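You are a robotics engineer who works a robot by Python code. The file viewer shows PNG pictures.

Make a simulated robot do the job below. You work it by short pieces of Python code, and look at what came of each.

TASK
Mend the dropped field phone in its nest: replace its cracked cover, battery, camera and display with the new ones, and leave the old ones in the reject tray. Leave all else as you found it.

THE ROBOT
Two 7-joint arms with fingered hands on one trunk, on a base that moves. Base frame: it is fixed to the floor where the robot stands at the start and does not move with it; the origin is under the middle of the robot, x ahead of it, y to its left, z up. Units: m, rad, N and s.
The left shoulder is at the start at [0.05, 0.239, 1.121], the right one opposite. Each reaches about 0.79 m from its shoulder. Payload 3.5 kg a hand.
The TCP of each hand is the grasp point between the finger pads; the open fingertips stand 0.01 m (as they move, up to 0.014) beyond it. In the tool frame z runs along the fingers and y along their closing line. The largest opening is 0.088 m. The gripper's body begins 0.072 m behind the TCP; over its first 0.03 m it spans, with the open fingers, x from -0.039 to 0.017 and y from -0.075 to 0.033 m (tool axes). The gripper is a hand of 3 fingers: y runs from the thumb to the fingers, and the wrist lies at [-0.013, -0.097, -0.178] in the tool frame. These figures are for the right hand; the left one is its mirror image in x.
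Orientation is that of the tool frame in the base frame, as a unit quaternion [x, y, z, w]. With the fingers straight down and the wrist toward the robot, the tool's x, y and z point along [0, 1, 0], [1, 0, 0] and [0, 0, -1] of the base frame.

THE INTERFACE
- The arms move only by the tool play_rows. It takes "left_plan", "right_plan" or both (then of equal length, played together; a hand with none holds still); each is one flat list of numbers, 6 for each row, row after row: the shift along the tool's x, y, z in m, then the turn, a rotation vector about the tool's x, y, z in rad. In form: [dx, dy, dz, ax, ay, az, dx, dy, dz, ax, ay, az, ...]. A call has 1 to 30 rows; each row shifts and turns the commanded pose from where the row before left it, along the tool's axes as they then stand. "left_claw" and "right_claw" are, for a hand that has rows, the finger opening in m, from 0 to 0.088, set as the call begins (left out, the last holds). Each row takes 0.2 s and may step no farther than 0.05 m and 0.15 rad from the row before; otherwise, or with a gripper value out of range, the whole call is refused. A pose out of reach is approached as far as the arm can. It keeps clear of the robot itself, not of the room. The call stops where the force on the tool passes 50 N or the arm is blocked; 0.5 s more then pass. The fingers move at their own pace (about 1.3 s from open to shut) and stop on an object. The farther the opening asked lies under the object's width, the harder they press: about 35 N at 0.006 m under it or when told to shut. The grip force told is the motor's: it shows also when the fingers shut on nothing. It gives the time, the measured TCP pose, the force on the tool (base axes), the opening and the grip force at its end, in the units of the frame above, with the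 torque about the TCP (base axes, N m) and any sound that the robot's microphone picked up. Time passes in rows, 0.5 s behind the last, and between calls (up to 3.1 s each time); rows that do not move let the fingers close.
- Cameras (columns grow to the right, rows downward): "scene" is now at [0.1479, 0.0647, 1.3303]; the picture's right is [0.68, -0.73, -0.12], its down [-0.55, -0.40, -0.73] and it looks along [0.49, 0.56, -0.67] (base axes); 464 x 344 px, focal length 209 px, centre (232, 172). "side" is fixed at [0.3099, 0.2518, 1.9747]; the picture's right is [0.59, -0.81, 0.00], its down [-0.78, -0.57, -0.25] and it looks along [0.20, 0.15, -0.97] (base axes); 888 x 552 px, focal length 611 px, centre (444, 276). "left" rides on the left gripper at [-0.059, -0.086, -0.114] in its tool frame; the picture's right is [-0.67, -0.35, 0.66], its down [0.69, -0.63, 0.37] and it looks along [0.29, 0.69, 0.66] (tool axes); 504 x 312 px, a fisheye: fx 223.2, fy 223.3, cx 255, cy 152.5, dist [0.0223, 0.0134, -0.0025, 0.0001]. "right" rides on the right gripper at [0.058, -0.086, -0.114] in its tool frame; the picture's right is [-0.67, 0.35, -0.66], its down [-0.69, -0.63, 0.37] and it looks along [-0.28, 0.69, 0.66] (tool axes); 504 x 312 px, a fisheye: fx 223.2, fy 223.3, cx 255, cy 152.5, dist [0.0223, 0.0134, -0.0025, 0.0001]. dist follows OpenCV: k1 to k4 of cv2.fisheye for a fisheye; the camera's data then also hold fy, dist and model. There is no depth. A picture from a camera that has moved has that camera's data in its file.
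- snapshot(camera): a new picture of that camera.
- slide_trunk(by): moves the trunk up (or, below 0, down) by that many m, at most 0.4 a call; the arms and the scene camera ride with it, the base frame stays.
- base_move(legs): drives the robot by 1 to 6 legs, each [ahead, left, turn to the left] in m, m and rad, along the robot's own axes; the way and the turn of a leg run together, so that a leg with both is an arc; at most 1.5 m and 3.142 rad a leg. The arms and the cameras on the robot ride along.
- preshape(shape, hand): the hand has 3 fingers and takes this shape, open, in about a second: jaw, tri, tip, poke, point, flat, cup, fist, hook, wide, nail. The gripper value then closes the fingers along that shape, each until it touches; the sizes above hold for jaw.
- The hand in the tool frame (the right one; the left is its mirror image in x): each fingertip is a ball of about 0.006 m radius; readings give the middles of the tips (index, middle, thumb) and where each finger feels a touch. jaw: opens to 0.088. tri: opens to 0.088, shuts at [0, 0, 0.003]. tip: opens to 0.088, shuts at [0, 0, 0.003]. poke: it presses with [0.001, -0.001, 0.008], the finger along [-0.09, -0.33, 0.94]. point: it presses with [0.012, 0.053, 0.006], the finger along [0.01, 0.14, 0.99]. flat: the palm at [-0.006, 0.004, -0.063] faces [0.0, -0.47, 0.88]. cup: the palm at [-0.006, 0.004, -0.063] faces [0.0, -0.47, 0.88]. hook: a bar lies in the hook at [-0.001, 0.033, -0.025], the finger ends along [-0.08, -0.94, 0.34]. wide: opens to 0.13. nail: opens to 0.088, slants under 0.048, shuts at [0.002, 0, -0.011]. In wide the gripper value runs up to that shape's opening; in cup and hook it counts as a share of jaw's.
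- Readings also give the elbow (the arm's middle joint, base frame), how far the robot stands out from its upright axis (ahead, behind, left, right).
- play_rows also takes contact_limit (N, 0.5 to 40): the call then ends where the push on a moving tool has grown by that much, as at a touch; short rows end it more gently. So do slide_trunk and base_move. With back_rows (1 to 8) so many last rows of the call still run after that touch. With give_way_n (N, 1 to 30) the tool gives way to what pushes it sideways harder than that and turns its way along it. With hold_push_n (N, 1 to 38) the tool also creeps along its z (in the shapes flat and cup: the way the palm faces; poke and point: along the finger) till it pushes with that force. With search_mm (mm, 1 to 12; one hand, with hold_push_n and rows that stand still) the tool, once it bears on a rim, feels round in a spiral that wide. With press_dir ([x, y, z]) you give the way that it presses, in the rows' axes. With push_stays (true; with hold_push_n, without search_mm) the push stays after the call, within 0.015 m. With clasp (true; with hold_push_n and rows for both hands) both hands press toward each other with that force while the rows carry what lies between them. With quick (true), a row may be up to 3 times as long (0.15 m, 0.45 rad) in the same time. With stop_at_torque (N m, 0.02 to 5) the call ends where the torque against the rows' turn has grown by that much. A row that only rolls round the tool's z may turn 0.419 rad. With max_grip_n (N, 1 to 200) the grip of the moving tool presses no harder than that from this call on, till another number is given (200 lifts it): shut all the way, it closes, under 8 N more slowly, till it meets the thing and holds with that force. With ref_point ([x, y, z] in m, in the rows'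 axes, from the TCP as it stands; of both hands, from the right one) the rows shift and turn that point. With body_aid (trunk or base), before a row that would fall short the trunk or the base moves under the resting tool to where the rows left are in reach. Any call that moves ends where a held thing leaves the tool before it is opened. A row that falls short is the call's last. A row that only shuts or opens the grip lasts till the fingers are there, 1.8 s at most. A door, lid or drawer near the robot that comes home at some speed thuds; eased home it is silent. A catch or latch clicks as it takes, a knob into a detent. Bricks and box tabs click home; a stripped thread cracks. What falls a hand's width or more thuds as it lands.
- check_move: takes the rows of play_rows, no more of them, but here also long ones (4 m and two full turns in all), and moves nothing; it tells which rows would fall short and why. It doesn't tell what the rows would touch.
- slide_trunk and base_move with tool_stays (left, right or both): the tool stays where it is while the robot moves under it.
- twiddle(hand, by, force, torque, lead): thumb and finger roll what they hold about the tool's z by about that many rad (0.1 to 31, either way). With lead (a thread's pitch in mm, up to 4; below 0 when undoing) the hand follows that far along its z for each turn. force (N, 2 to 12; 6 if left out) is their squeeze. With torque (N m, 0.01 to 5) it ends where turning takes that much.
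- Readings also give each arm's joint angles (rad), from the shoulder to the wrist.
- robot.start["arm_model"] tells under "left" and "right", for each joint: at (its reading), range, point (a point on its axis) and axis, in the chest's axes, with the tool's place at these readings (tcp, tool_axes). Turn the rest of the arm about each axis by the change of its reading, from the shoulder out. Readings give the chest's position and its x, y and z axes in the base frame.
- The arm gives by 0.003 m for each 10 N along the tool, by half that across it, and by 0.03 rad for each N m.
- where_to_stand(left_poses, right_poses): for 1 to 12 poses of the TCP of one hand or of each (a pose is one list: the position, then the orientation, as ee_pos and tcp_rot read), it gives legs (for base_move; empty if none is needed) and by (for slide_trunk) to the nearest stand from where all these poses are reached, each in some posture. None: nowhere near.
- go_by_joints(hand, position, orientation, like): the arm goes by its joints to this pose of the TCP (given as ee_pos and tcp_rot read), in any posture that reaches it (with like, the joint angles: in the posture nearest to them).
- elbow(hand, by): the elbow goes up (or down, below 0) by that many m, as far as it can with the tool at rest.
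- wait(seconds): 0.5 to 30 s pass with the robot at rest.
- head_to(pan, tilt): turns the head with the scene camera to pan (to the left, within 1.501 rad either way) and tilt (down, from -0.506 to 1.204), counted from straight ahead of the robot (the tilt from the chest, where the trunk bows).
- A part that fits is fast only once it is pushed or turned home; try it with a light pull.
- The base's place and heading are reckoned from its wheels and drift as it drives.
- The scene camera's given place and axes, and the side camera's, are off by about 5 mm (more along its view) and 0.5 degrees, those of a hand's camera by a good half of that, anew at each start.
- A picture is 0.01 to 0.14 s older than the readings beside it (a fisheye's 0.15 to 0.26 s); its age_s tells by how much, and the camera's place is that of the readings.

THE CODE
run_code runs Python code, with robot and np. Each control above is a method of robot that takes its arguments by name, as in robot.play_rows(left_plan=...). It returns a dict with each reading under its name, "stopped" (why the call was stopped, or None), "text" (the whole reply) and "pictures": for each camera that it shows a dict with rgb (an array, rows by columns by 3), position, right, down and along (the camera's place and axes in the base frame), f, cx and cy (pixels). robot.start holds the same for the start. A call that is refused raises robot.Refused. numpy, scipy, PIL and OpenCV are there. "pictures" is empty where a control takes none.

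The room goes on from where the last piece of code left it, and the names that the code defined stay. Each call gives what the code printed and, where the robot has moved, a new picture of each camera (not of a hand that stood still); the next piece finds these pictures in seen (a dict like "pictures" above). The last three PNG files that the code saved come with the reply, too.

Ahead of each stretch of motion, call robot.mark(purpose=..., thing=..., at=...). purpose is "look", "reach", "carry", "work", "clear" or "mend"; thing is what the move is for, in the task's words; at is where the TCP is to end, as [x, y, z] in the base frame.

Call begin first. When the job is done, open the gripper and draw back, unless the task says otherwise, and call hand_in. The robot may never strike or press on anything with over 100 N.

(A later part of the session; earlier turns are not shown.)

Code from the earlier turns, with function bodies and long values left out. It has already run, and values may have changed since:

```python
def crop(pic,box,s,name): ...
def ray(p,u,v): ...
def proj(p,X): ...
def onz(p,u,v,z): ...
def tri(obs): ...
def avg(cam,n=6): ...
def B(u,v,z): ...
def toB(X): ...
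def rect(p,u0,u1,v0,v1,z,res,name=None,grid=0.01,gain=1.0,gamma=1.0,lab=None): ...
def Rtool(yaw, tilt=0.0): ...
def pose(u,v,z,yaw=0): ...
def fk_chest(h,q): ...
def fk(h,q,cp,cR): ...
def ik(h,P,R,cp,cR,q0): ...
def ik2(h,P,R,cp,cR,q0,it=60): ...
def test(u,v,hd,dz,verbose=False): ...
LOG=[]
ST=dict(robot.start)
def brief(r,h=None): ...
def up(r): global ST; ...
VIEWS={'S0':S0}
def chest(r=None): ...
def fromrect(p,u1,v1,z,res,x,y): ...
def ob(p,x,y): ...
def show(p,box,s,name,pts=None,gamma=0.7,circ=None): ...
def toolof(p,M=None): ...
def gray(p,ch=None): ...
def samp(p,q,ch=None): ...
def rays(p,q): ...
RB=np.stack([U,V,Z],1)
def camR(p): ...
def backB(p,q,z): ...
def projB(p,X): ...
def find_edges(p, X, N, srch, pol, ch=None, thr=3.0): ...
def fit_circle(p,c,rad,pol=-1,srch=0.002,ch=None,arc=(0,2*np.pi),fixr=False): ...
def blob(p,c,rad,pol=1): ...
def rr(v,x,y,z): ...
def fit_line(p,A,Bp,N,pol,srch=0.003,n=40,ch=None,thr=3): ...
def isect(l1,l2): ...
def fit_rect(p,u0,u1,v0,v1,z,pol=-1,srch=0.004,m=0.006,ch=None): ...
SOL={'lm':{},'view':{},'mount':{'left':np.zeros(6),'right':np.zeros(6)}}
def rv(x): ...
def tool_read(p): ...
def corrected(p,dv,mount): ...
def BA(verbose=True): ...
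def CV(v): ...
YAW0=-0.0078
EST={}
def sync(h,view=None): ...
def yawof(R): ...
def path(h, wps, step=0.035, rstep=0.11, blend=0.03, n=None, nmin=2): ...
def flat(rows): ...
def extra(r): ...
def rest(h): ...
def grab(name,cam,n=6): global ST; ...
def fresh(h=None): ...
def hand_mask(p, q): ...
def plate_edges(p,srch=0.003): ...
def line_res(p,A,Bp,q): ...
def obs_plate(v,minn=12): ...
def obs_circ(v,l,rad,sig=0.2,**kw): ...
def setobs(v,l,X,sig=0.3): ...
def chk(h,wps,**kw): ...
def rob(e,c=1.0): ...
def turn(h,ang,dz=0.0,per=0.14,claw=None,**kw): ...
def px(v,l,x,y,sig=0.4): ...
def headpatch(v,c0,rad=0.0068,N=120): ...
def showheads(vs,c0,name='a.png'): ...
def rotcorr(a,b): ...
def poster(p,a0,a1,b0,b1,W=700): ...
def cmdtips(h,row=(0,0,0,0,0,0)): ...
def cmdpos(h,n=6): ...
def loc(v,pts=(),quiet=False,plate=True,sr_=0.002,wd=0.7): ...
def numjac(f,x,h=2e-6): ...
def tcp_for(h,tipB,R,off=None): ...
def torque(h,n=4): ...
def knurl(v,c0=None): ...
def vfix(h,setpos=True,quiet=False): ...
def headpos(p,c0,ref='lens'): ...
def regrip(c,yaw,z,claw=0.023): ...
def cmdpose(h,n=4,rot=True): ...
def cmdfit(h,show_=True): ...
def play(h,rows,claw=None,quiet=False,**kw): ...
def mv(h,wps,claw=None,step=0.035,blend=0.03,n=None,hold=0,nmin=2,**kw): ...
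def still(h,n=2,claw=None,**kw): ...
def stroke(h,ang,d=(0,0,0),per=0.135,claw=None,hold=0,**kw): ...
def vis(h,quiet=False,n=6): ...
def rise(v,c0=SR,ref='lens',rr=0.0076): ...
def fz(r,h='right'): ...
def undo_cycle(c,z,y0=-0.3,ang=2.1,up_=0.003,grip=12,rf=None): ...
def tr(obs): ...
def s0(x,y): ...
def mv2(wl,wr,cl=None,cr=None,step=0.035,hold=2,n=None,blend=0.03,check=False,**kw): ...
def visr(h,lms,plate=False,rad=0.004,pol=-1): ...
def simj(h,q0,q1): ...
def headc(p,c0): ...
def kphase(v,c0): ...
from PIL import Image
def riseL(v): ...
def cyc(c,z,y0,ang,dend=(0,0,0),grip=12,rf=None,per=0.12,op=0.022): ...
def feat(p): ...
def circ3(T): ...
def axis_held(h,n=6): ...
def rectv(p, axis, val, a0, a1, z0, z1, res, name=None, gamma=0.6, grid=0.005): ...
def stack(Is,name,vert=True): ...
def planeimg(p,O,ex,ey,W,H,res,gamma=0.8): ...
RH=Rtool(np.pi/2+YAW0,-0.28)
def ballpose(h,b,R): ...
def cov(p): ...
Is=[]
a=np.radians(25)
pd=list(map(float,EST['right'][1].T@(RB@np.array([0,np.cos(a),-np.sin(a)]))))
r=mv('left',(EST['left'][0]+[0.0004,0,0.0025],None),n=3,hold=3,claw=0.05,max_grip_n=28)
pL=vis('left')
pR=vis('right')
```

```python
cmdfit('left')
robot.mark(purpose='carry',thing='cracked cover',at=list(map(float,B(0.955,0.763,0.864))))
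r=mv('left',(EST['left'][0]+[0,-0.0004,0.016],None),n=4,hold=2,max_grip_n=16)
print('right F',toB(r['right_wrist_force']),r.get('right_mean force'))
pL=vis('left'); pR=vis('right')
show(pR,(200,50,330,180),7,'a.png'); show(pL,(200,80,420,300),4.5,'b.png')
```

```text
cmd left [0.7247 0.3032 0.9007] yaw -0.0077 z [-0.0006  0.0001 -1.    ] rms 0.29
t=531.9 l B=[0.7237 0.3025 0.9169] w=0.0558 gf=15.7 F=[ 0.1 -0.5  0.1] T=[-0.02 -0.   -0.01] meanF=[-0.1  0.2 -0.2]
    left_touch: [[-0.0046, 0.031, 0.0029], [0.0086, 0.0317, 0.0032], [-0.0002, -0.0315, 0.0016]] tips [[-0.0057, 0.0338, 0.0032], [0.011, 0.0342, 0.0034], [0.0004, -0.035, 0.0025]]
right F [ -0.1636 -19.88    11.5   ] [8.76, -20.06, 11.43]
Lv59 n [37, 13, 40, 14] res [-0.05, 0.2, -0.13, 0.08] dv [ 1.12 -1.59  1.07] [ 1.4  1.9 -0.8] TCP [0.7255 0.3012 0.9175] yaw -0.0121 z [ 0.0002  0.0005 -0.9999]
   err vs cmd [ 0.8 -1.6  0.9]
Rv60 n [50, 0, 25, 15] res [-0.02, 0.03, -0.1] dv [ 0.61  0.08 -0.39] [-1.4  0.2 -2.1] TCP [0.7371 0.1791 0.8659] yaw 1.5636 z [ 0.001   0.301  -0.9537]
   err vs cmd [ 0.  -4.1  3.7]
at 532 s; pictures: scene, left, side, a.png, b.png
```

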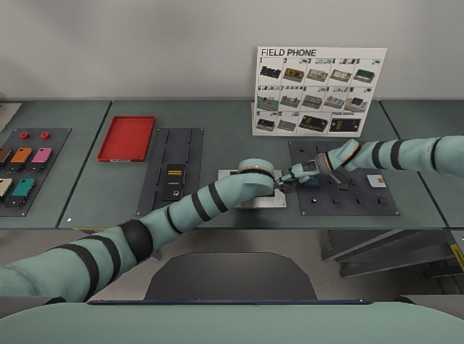

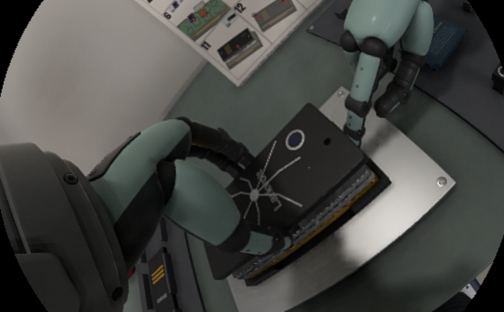

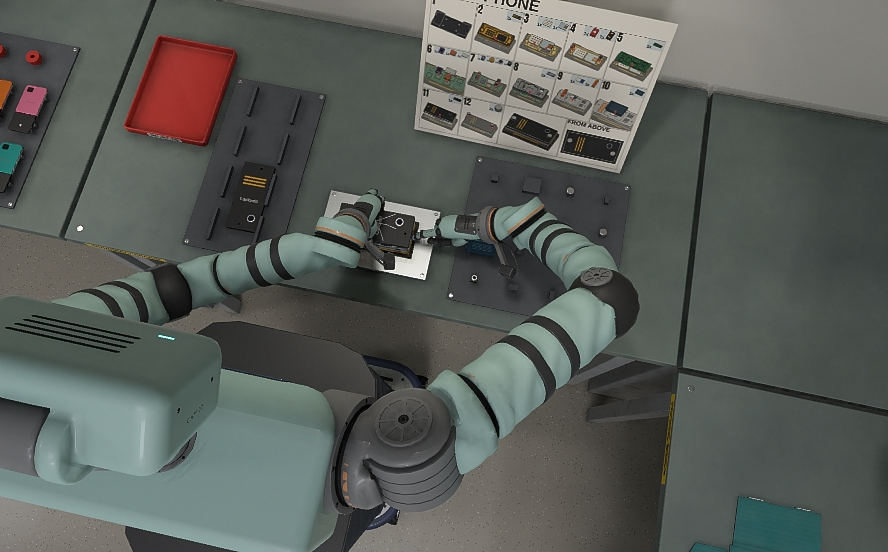

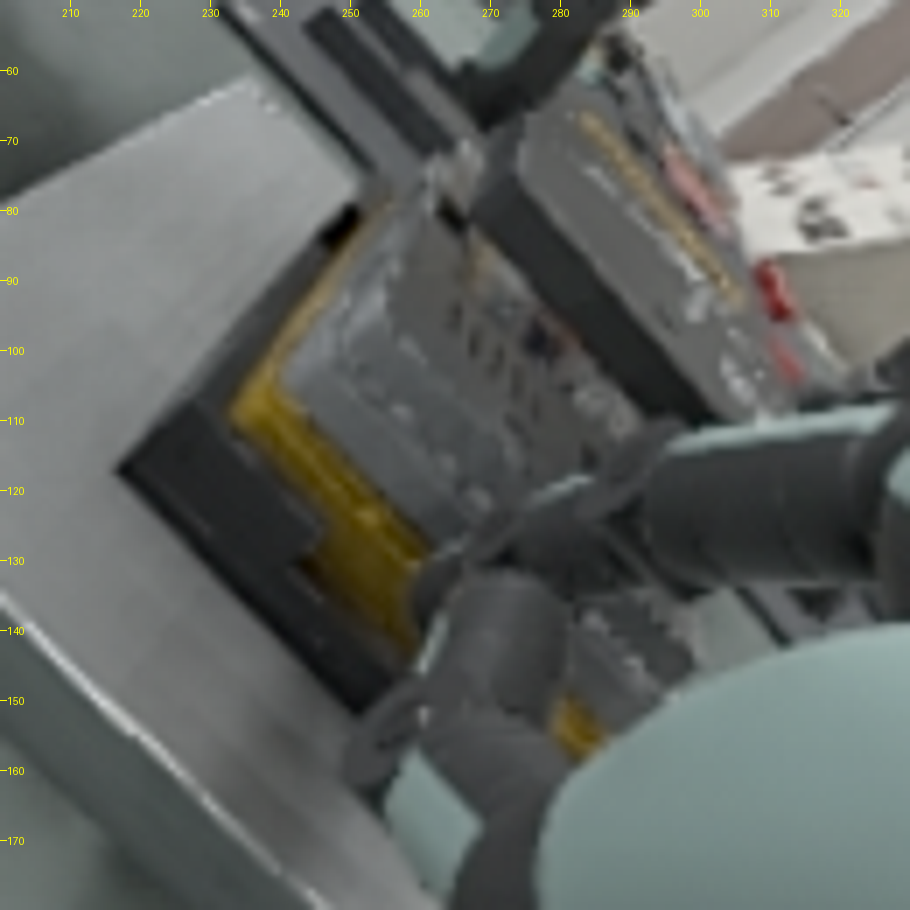

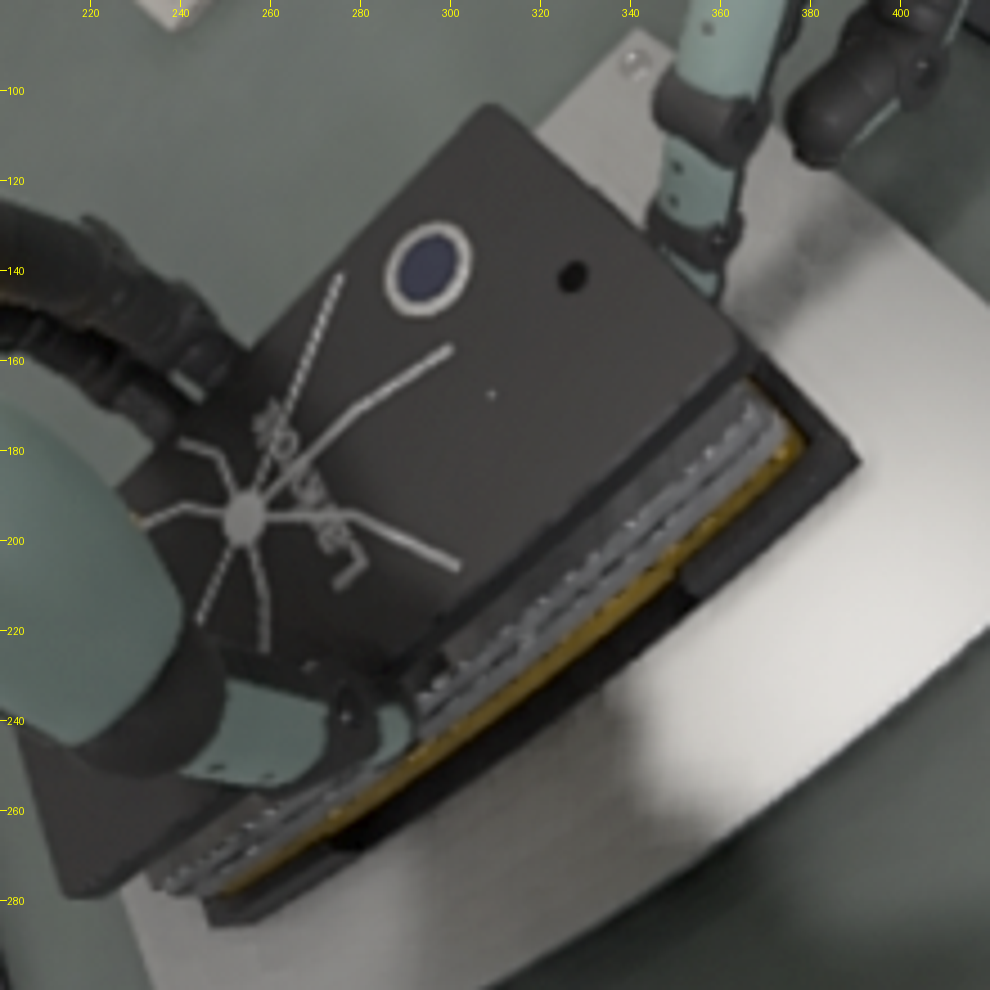

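```python
cmdfit('left'); cmdfit('right')
c=EST['left'][0]
wl=[((c[0],c[1]+0.005,0.94),Rtool(YAW0)),((0.84,0.55,0.955),None),((0.953,0.764,0.925),None),((0.953,0.764,0.892),None)]
cr=EST['right'][0]
wr=[(cr+[0,-0.016,0.004],RH),ballpose('right',(0.725,0.212,0.905),RH)]
mv2(wl,wr,check=True)
# right finger first comes off the frame within the first rows
a,ea=path('left',wl,step=0.033); b,eb=path('right',wr,n=7); b=np.vstack([b,np.zeros((len(a)-len(b),6))])
z=np.zeros((2,6))
r=up(robot.play_rows(left_plan=flat(np.vstack([a,z])),right_plan=flat(np.vstack([b,z])))); brief(r); print([l for l in r['text'].split('\n') if 'heard' in l])
cmdfit('left'); cmdfit('right')
grab('S6','side'); SOL['view']['S6']=SOL['view']['S0']; grab('Lt1','left'); pR=vis('right')
rect(CV('S6'),0.68,0.77,0.22,0.385,0.892,0.0002,'a.png',gamma=0.7)
rect(CV('Lt1'),0.82,1.06,0.66,0.87,0.875,0.0003,'b.png',grid=0.02,gamma=0.7)
```

```text
cmd left [0.7247 0.3029 0.9168] yaw -0.0077 z [-0.0005  0.0002 -1.    ] rms 0.26
 cmd right [0.737  0.1845 0.8617] yaw 1.5629 z [ 0.0022  0.2764 -0.961 ] rms 0.27
every row is in reach
left fingertips at the last pose, as now bent (base frame): [[0.589, 1.097, 0.888], [0.583, 1.11, 0.888], [0.524, 1.074, 0.888]]
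right fingertips at the last pose, as now bent (base frame): [[0.576, 0.491, 0.905], [0.621, 0.435, 0.935], [0.585, 0.461, 0.919]]
t=537.0 stop=None
 left B=[0.9546 0.7656 0.8929] w=0.0559 gf=15.9 F=[-0.8  0.  -0.6] T=[-0.02  0.02  0.02]
 right B=[0.7368 0.1619 0.8903] w=0.0805 gf=0.2 F=[ 0.1 -0.9  0. ] T=[ 0.01 -0.01  0.01]
[]
 cmd left [0.953  0.7638 0.8918] yaw -0.0080 z [ 0.0004  0.0001 -1.    ] rms 0.24
 cmd right [0.7369 0.1614 0.8906] yaw 1.5631 z [ 0.0023  0.2767 -0.961 ] rms 0.22
Rv61 n [50, 0, 29, 31] res [-0.0, 0.06, -0.12] dv [0.05 1.08 0.81] [-1.4 -1.  -1.7] TCP [0.7363 0.1624 0.8913] yaw 1.5604 z [ 0.0032  0.2737 -0.9618]
   err vs cmd [-0.6  1.   0.7]
at 537 s; pictures: scene, right, left, side, a.png, b.png
```

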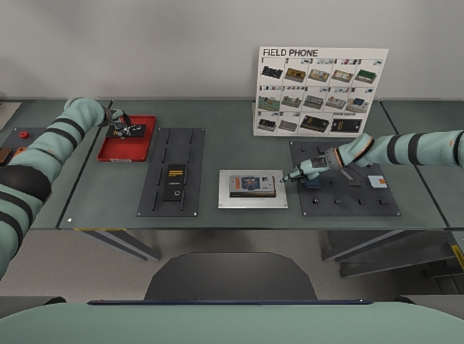

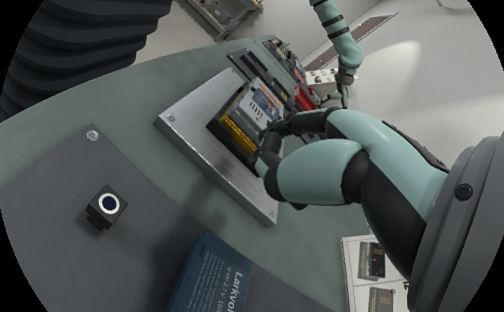

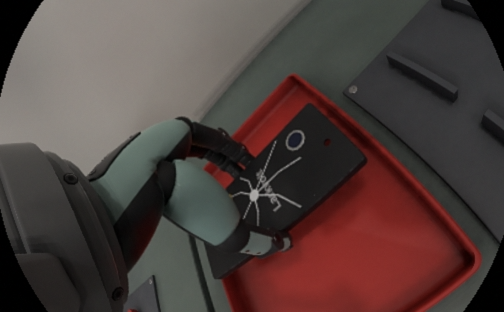

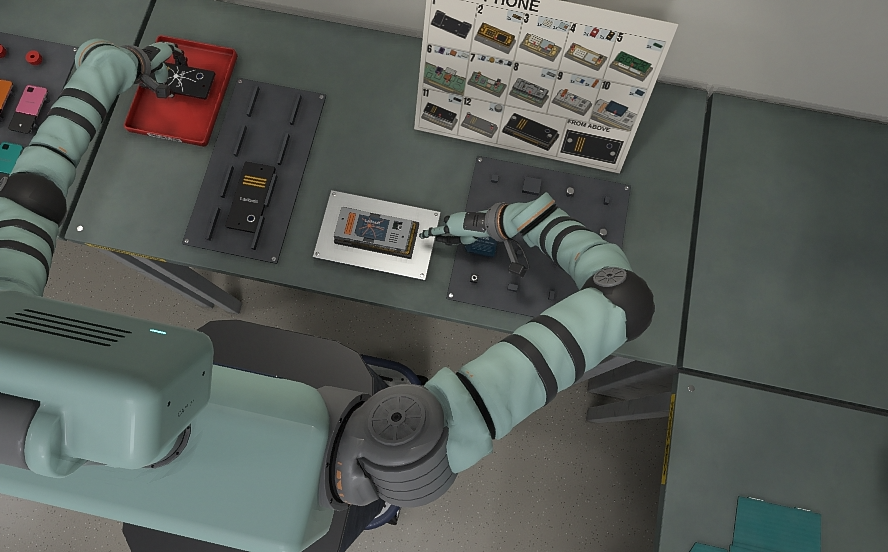

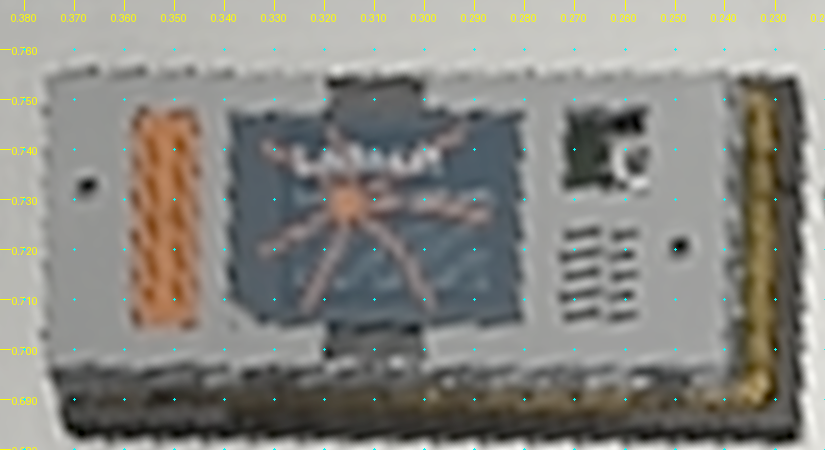

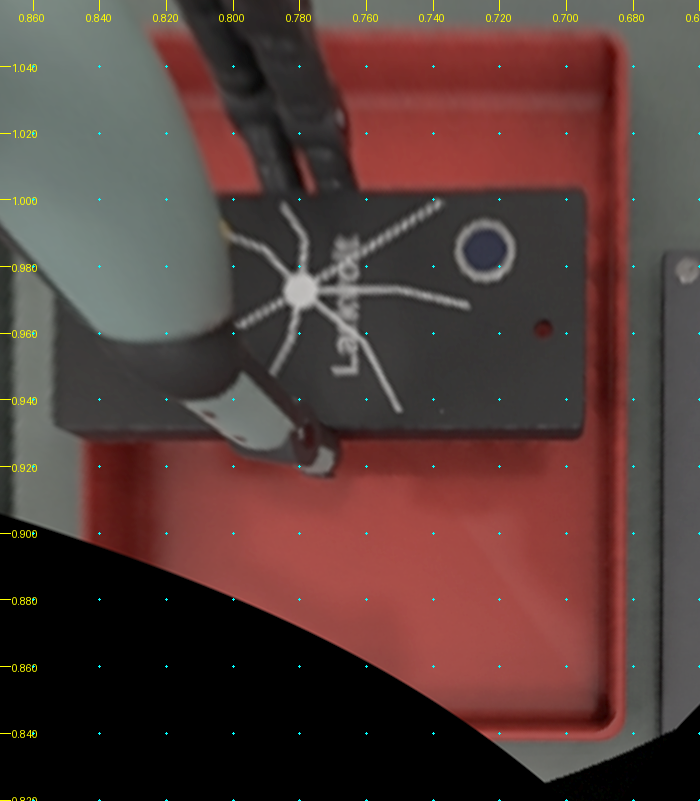

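```python
r=mv('left',((0.9535,0.7636,0.868),None),n=3)
r=mv('left',((0.9535,0.7636,0.859),None),n=4,contact_limit=2.5)
grab('Lt2','left'); Image.fromarray(CV('Lt2')['rgb']).resize((1008,624),Image.LANCZOS).save('a.png')
```

```text
t=538.1 l B=[0.954  0.7635 0.8678] w=0.0559 gf=15.9 F=[ 0.6 -0.6 -0.2] T=[ 0.02 -0.01  0.02]
    left_touch: [[-0.0047, 0.0307, 0.0031], [0.0099, 0.0324, 0.0034], [0.0009, -0.03, 0.0022]] tips [[-0.0057, 0.0338, 0.0032], [0.011, 0.0342, 0.0034], [0.0009, -0.0353, 0.0028]]
t=539.4 l B=[0.9531 0.7631 0.8639] w=0.0558 gf=16.9 F=[0.5 0.2 0.7] T=[-0.02 -0.05 -0.01]
    left_touch: [[-0.0049, 0.0308, 0.0038], [0.009, 0.0313, 0.0037], [-0.0005, -0.0315, 0.0018]] tips [[-0.0057, 0.0338, 0.0032], [0.0086, 0.0338, 0.0024], [-0.0001, -0.0354, 0.0032]]
  > stopped in row 4 (left hand): the force on the tool changed by as much as was asked; the commanded pose now lies on the row's line, as far along as the tool got
 cmd left [0.9536 0.7634 0.8635] yaw -0.0077 z [ 0.0004 -0.0002 -1.    ] rms 0.29
at 539 s; pictures: scene, left, side, a.png
```

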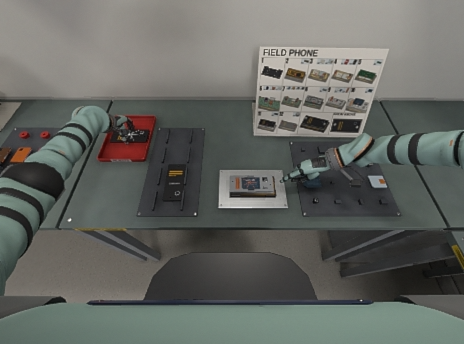

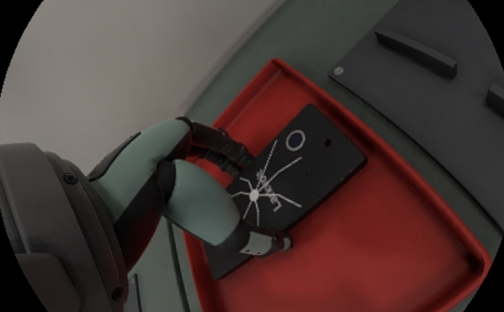

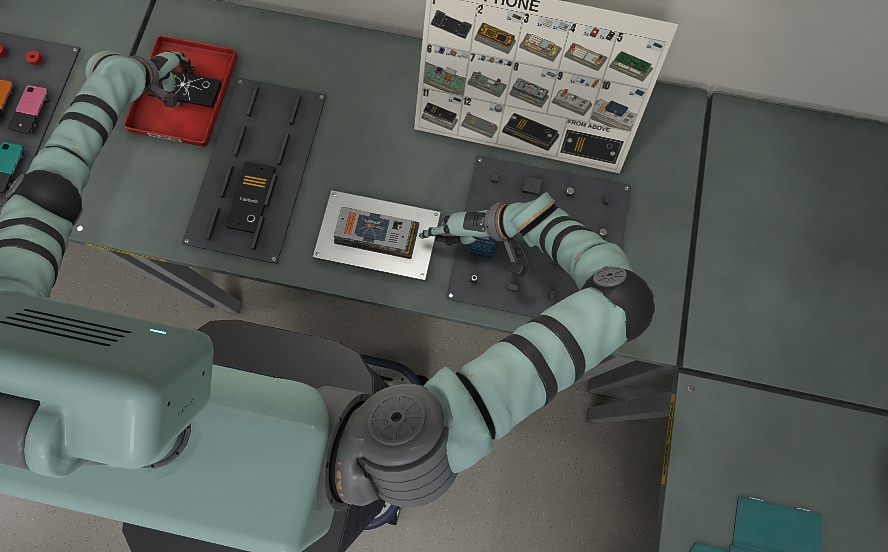

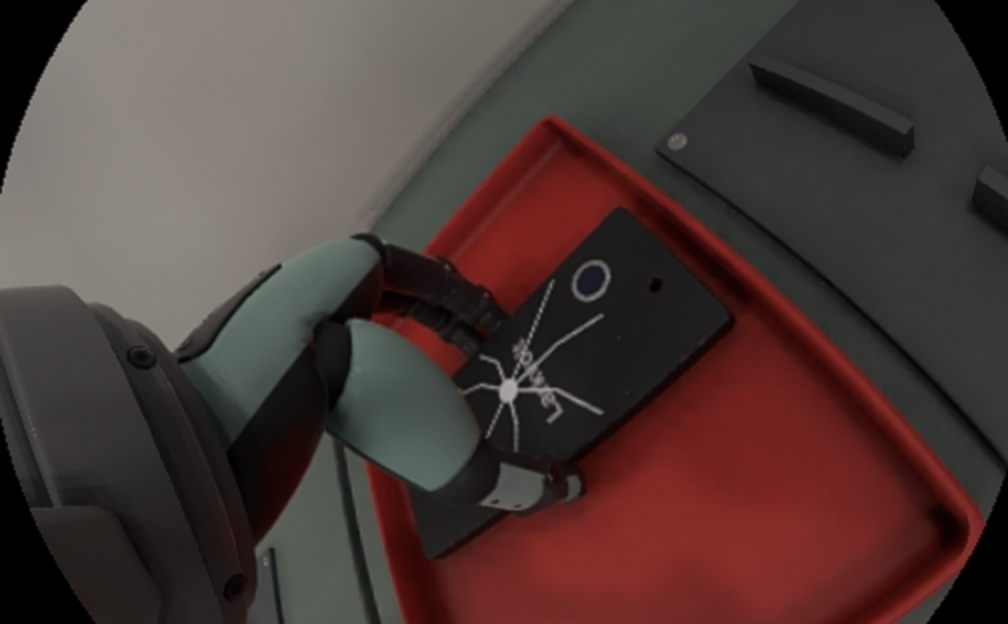

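```python
robot.mark(purpose='clear',thing='cracked cover',at=list(map(float,B(0.93,0.75,0.92))))
r=mv('left',(EST['left'][0]+[0,0,0.0005],None),n=1,claw=0.072); cmdfit('left')
c=EST['left'][0]
r=mv('left',[((c[0]-0.002,c[1],0.90),None),((0.83,0.60,0.935),None)],hold=1)
robot.mark(purpose='reach',thing='old battery',at=list(map(float,B(0.726,0.31,0.892))))
r=up(robot.preshape(shape='tip',hand='left')); print(r['left_fingertips'],r['left_grip_width']); cmdfit('left')
grab('Ln1','left'); p=CV('Ln1')
Image.fromarray((255*(p['rgb']/255.)**0.7).astype(np.uint8)).resize((1260,780),Image.LANCZOS).save('a.png')
rect(p,0.66,0.90,0.49,0.65,0.860,0.00025,'b.png',grid=0.01,gamma=0.6)
```

```text
t=540.9 l B=[0.9544 0.7627 0.8641] w=0.0729 gf=0.1 F=[-1.1  0.5 -0.2] T=[-0.   -0.01  0.04]
 cmd left [0.9536 0.7636 0.8639] yaw -0.0080 z [ 0.0002 -0.0001 -1.    ] rms 0.24
t=543.1 l B=[0.8307 0.5978 0.9349] w=0.0716 gf=0.1 F=[1.1 0.5 0.5] T=[ 0.05 -0.01  0.01]
[[0.0, 0.0477, 0.0023], [0.0077, -0.0033, -0.0385], [-0.0005, -0.0496, 0.0003]] 0.0862
 cmd left [0.8302 0.6002 0.935 ] yaw -0.0079 z [ 0.0003  0.0001 -1.    ] rms 0.23
at 544 s; pictures: scene, left, side, a.png, b.png
```

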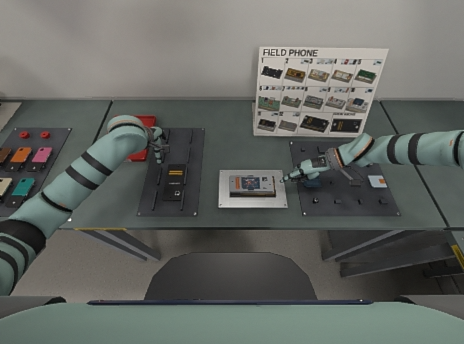

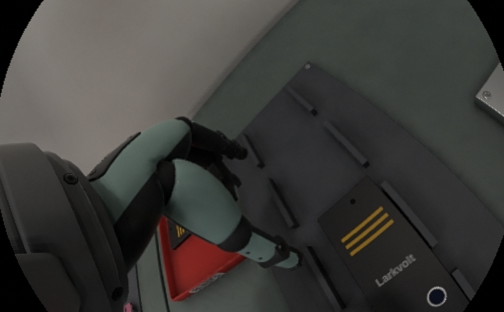

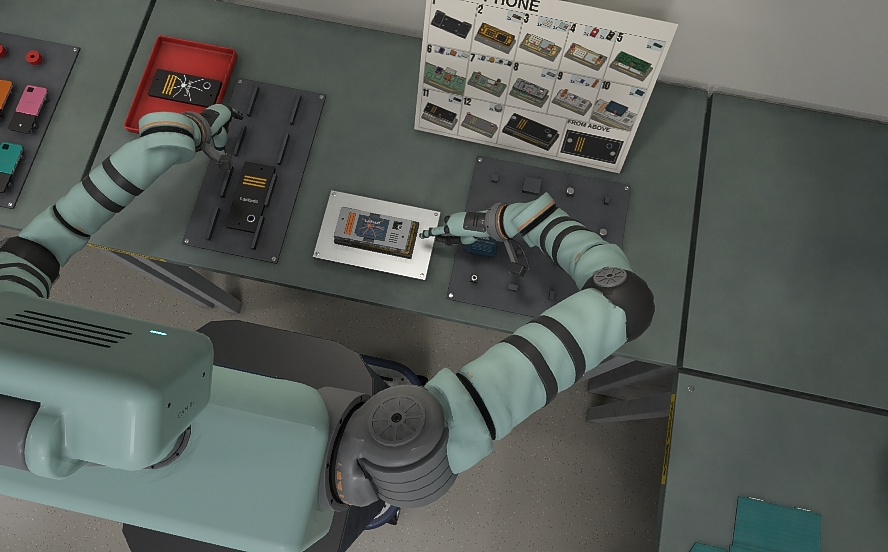

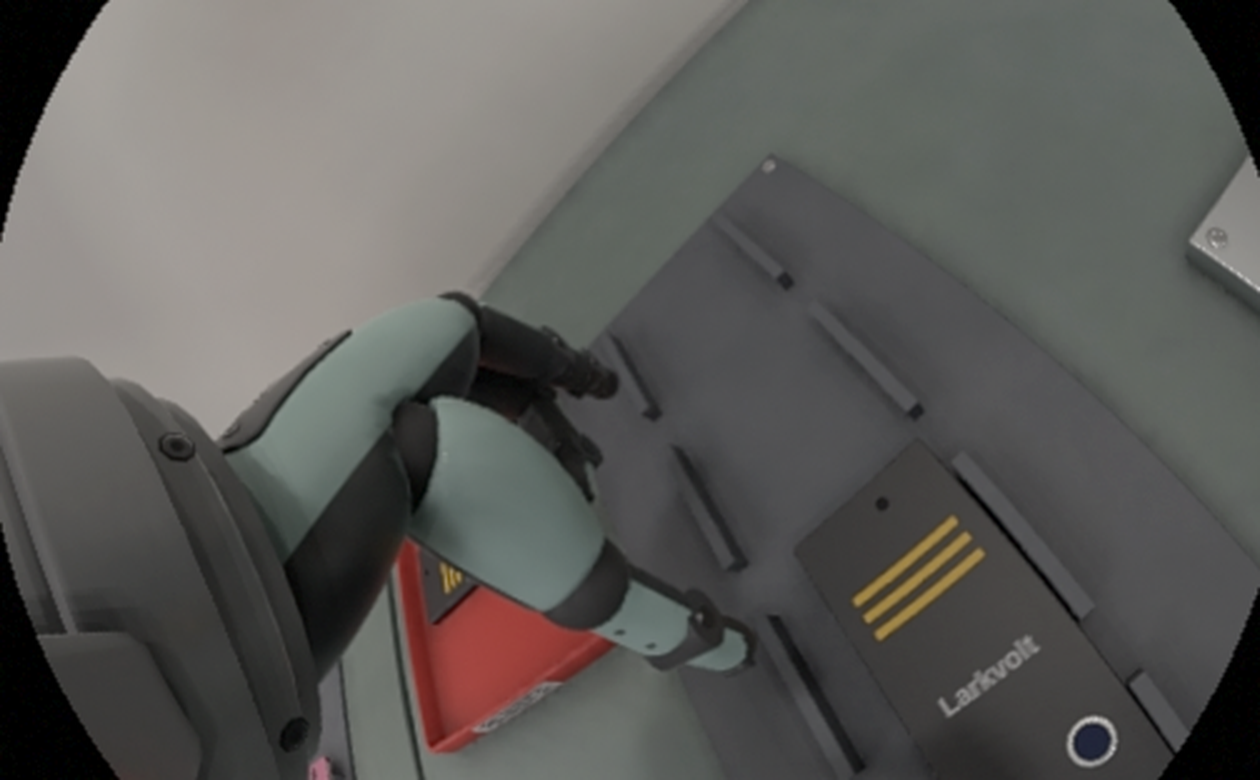

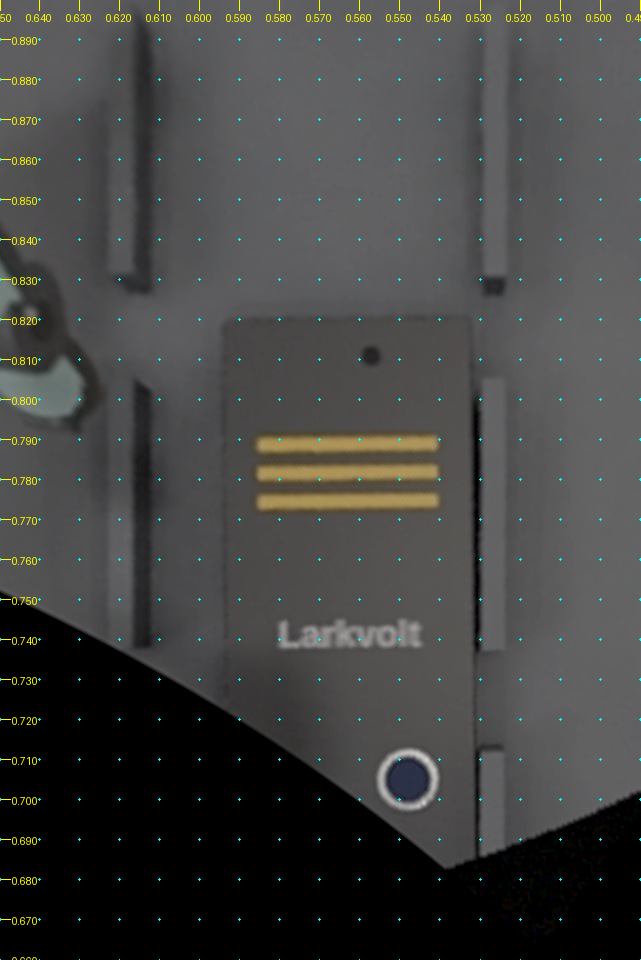

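```python
r=mv('left',[((0.74,0.36,0.94),None),((0.726,0.31,0.922),None)],claw=0.05,hold=3)
pL=vis('left'); print(ST['left_fingertips'])
show(pL,(200,100,400,290),5,'a.png')
rect(pL,0.68,0.77,0.22,0.385,0.8945,0.00015,'b.png',gamma=0.7)
stack([rectv(pL,'u',0.695,0.225,0.335,0.858,0.908,0.0001),rectv(CV('Rv61'),'v',0.233,0.68,0.77,0.858,0.908,0.0001)],'c.png')
```

```text
t=547.6 l B=[0.7273 0.3096 0.9222] w=0.0485 gf=0.0 F=[-0.3 -0.2  1.4] T=[ 0.02 -0.02  0.  ] meanF=[-0.  -0.2  0. ]
Lv62 n [38, 28, 48, 15] res [-0.07, 0.1, -0.18, 0.12] dv [ 1.13 -1.46  0.65] [ 1.6  2.7 -0.3] TCP [0.7283 0.3082 0.9227] yaw -0.0112 z [-0.0023 -0.0017 -1.    ]
   err vs cmd [ 2.3 -1.8  0.7]
[[-0.0003, 0.0303, 0.0037], [0.0084, -0.0032, -0.0398], [0.0001, -0.0313, 0.0019]]
at 548 s; pictures: scene, left, side, a.png, b.png, c.png
```

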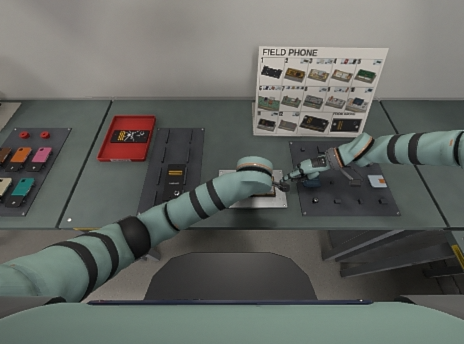

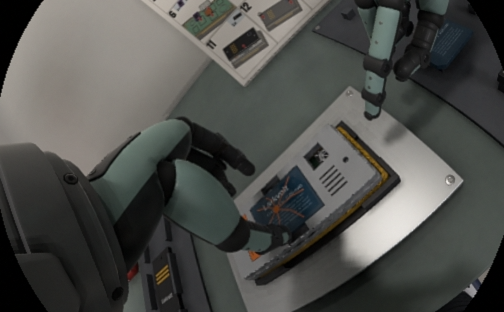

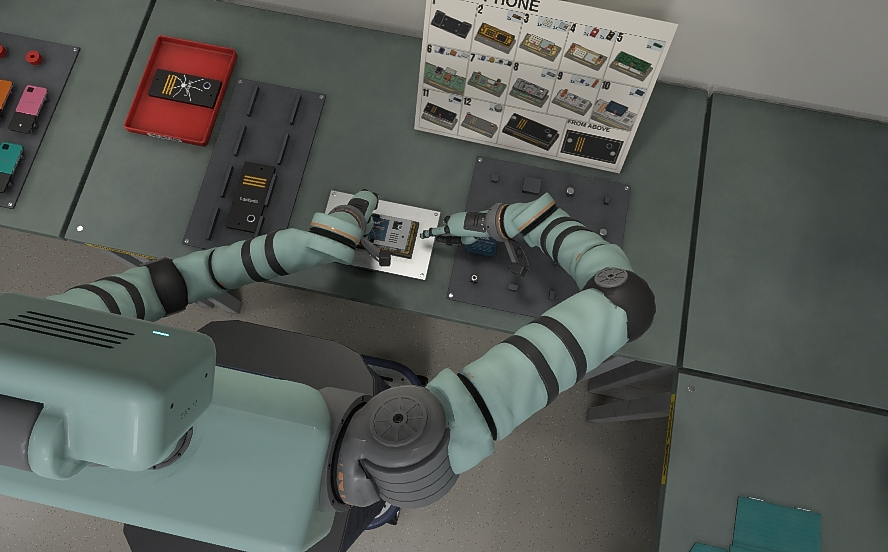

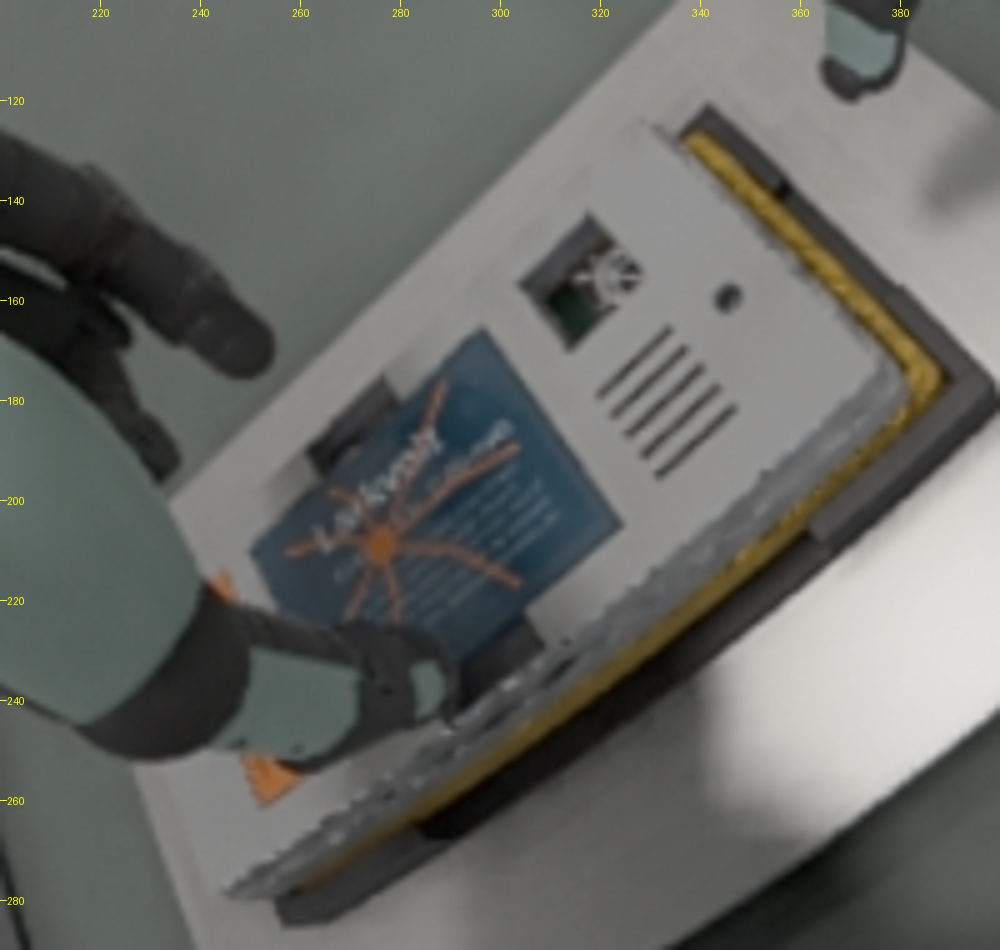

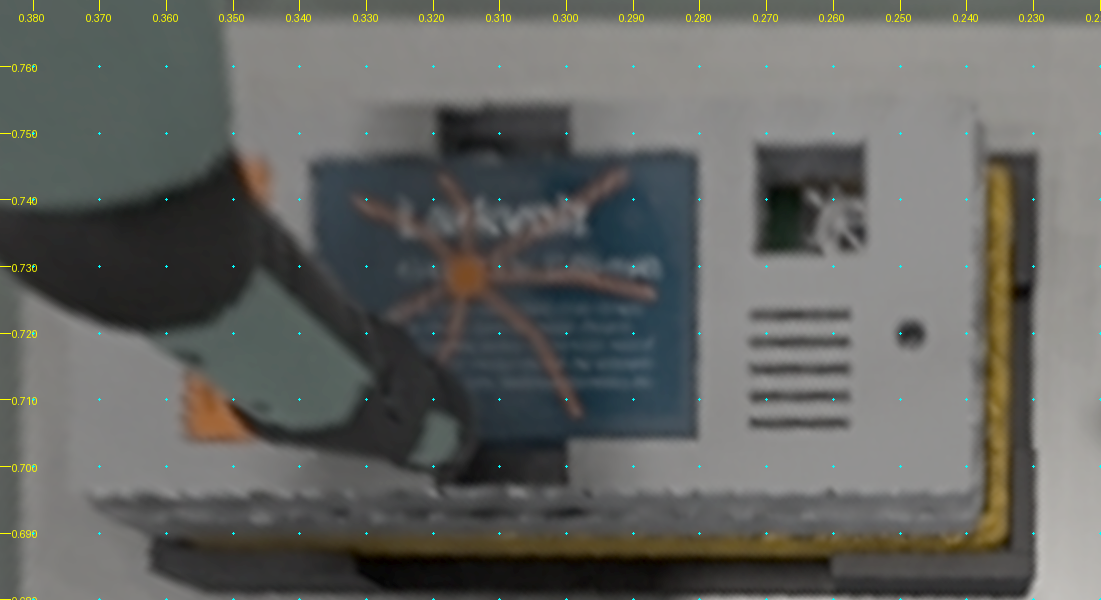

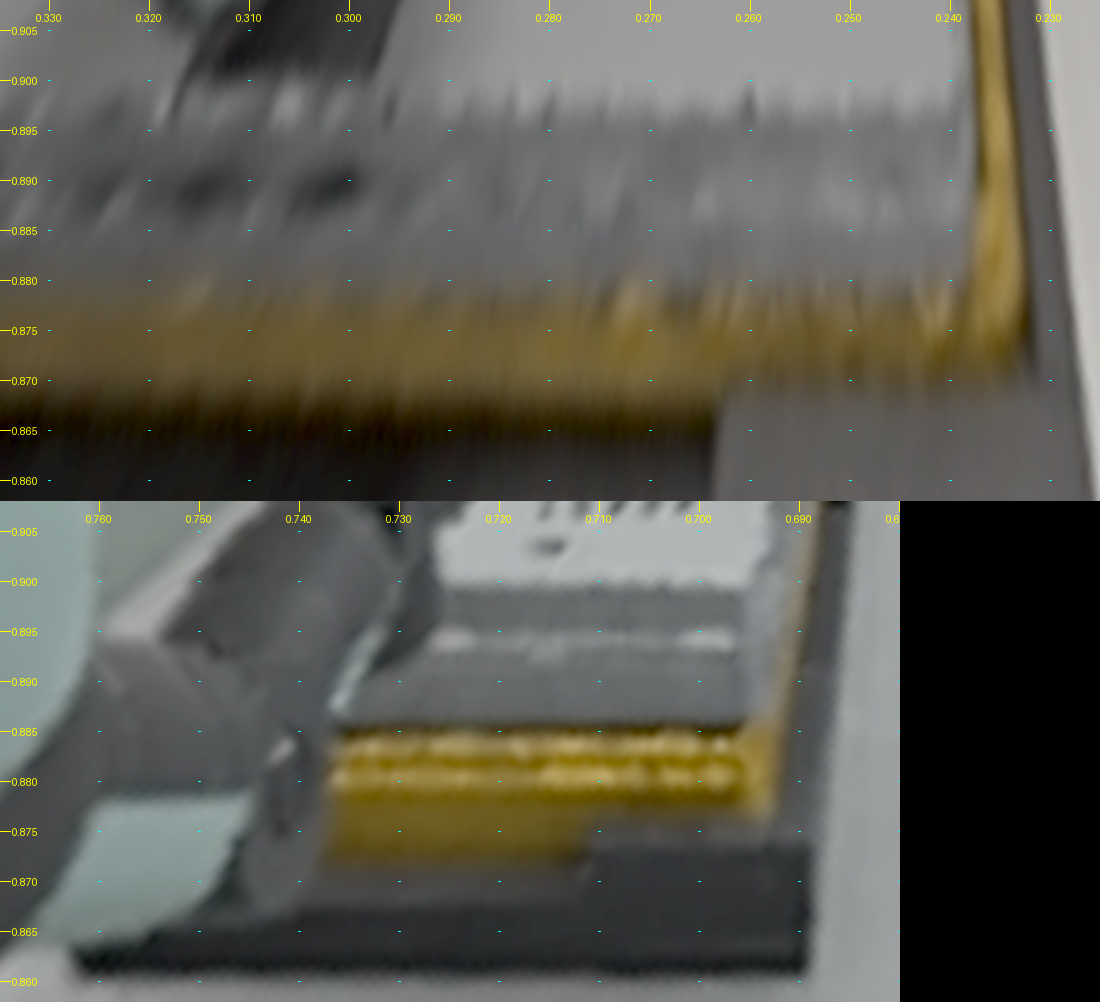

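```python
grab('Rv61b','right',10); loc('Rv61b'); grab('Lv62b','left',12); pL=loc('Lv62b')
show(CV('Rv61b'),(225,70,300,135),14,'a.png',gamma=0.8)
show(pL,(245,160,335,250),11,'b.png',gamma=0.6)
show(CV('Rv61b'),(60,170,270,312),5,'c.png',gamma=0.6)
```

```text
Rv61b n [50, 0, 29, 31] res [-0.0, 0.03, -0.11] dv [-0.63  0.9   0.44] [-1.9 -0.7 -0.5] TCP [0.7364 0.1607 0.8912] yaw 1.5609 z [ 0.0043  0.2745 -0.9615]
Lv62b n [38, 28, 48, 15] res [-0.08, 0.11, -0.17, 0.1] dv [ 1.13 -1.45  0.66] [ 1.6  2.7 -0.2] TCP [0.7283 0.3082 0.9227] yaw -0.0111 z [-0.0022 -0.0017 -1.    ]
at 548 s; pictures: a.png, b.png, c.png
```

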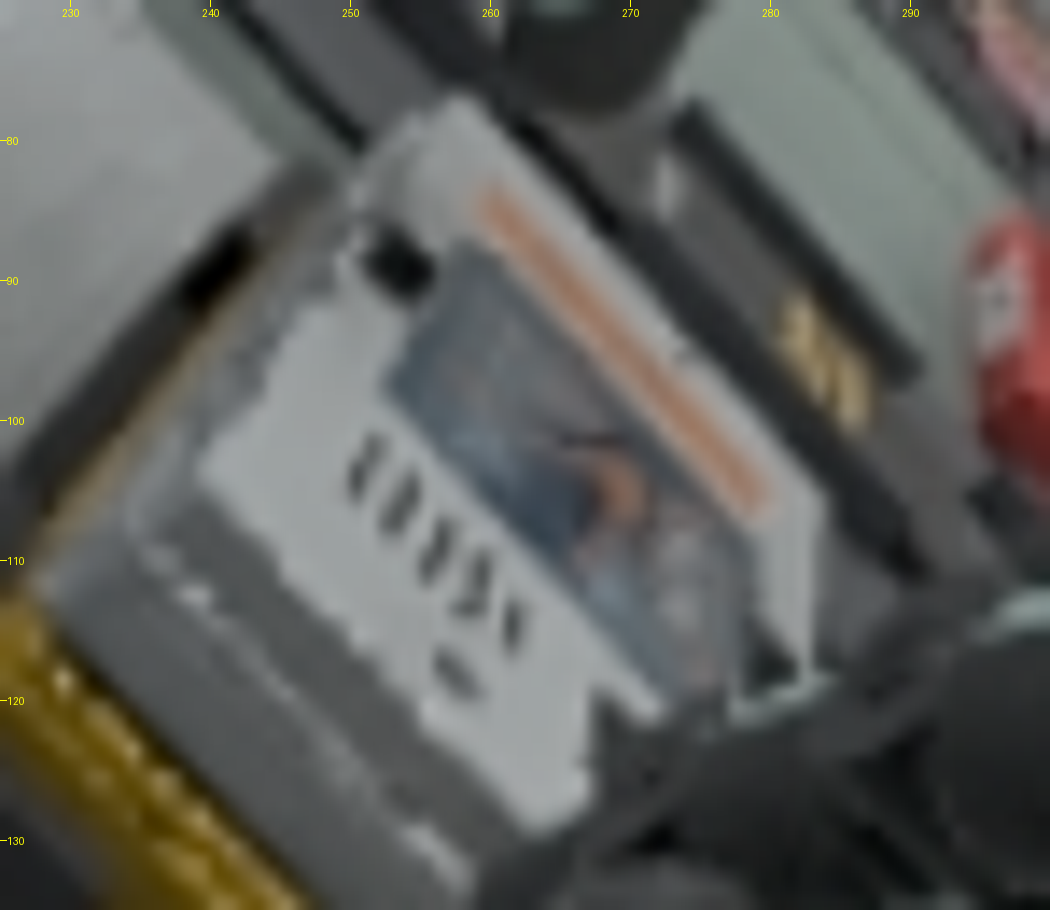

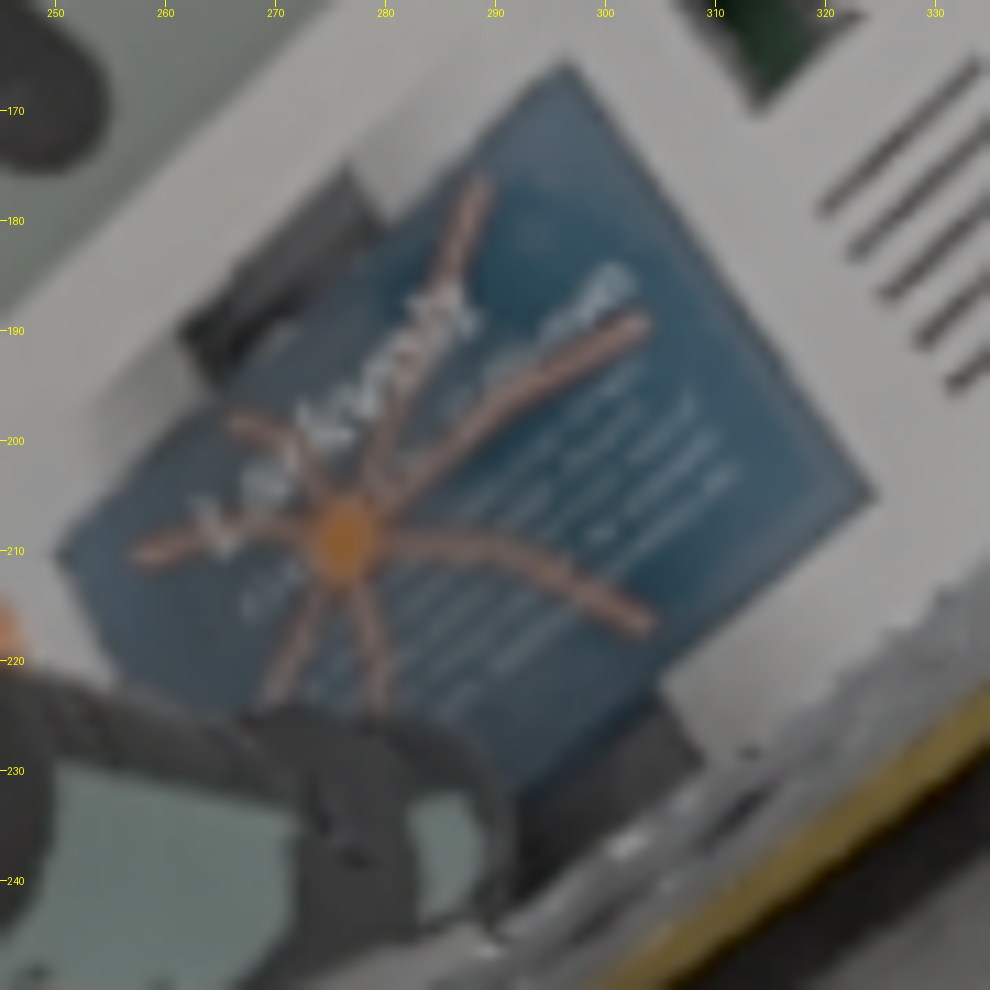

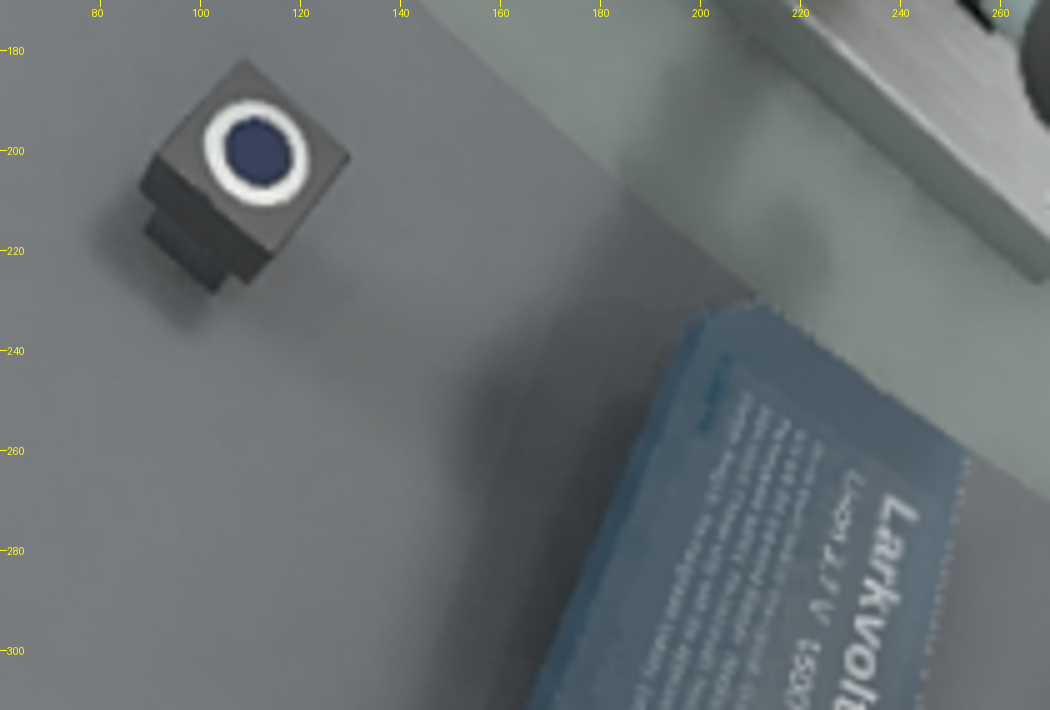

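```python
r=up(robot.preshape(shape='nail',hand='left')); print(r['left_fingertips'],r['left_grip_width']); cmdfit('left')
r=mv('left',((0.7245,0.3103,0.911),Rtool(YAW0)),claw=0.047,n=3,hold=4)
pL=vis('left'); print(ST['left_fingertips']); pR=vis('right')
show(pL,(200,130,320,280),7,'a.png',gamma=0.55); show(pR,(235,30,345,140),9,'b.png',gamma=0.55)
```

```text
[[-0.0007, 0.0492, 0.0023], [0.0084, -0.0032, -0.0398], [-0.0005, -0.0498, 0.0009]] 0.0775
 cmd left [0.726  0.31   0.9223] yaw -0.0079 z [ 0.0003 -0.0001 -1.    ] rms 0.27
t=551.2 l B=[0.7236 0.3126 0.9109] w=0.0450 gf=0.1 F=[-0.1  0.   0.5] T=[ 0.01 -0.04 -0.03] meanF=[ 0.2 -0.  -0.2]
Lv63 n [39, 28, 49, 15] res [-0.06, 0.03, 0.04, 0.04] dv [ 1.75 -0.88  0.19] [ 1.6  2.2 -1.4] TCP [0.7259 0.3111 0.911 ] yaw -0.0103 z [-0.003  -0.0006 -1.    ]
   err vs cmd [ 1.4  0.8 -0. ]
[[-0.0003, 0.0273, -0.0102], [0.0065, -0.0025, -0.0411], [0.0001, -0.0278, -0.0101]]
Rv64 n [50, 0, 29, 31] res [-0.02, 0.05, -0.06] dv [-0.62  0.82  0.46] [-1.6 -0.5 -0.6] TCP [0.7364 0.1606 0.8912] yaw 1.5609 z [ 0.0042  0.2747 -0.9615]
   err vs cmd [-0.5 -0.8  0.7]
at 551 s; pictures: scene, left, side, a.png, b.png
```

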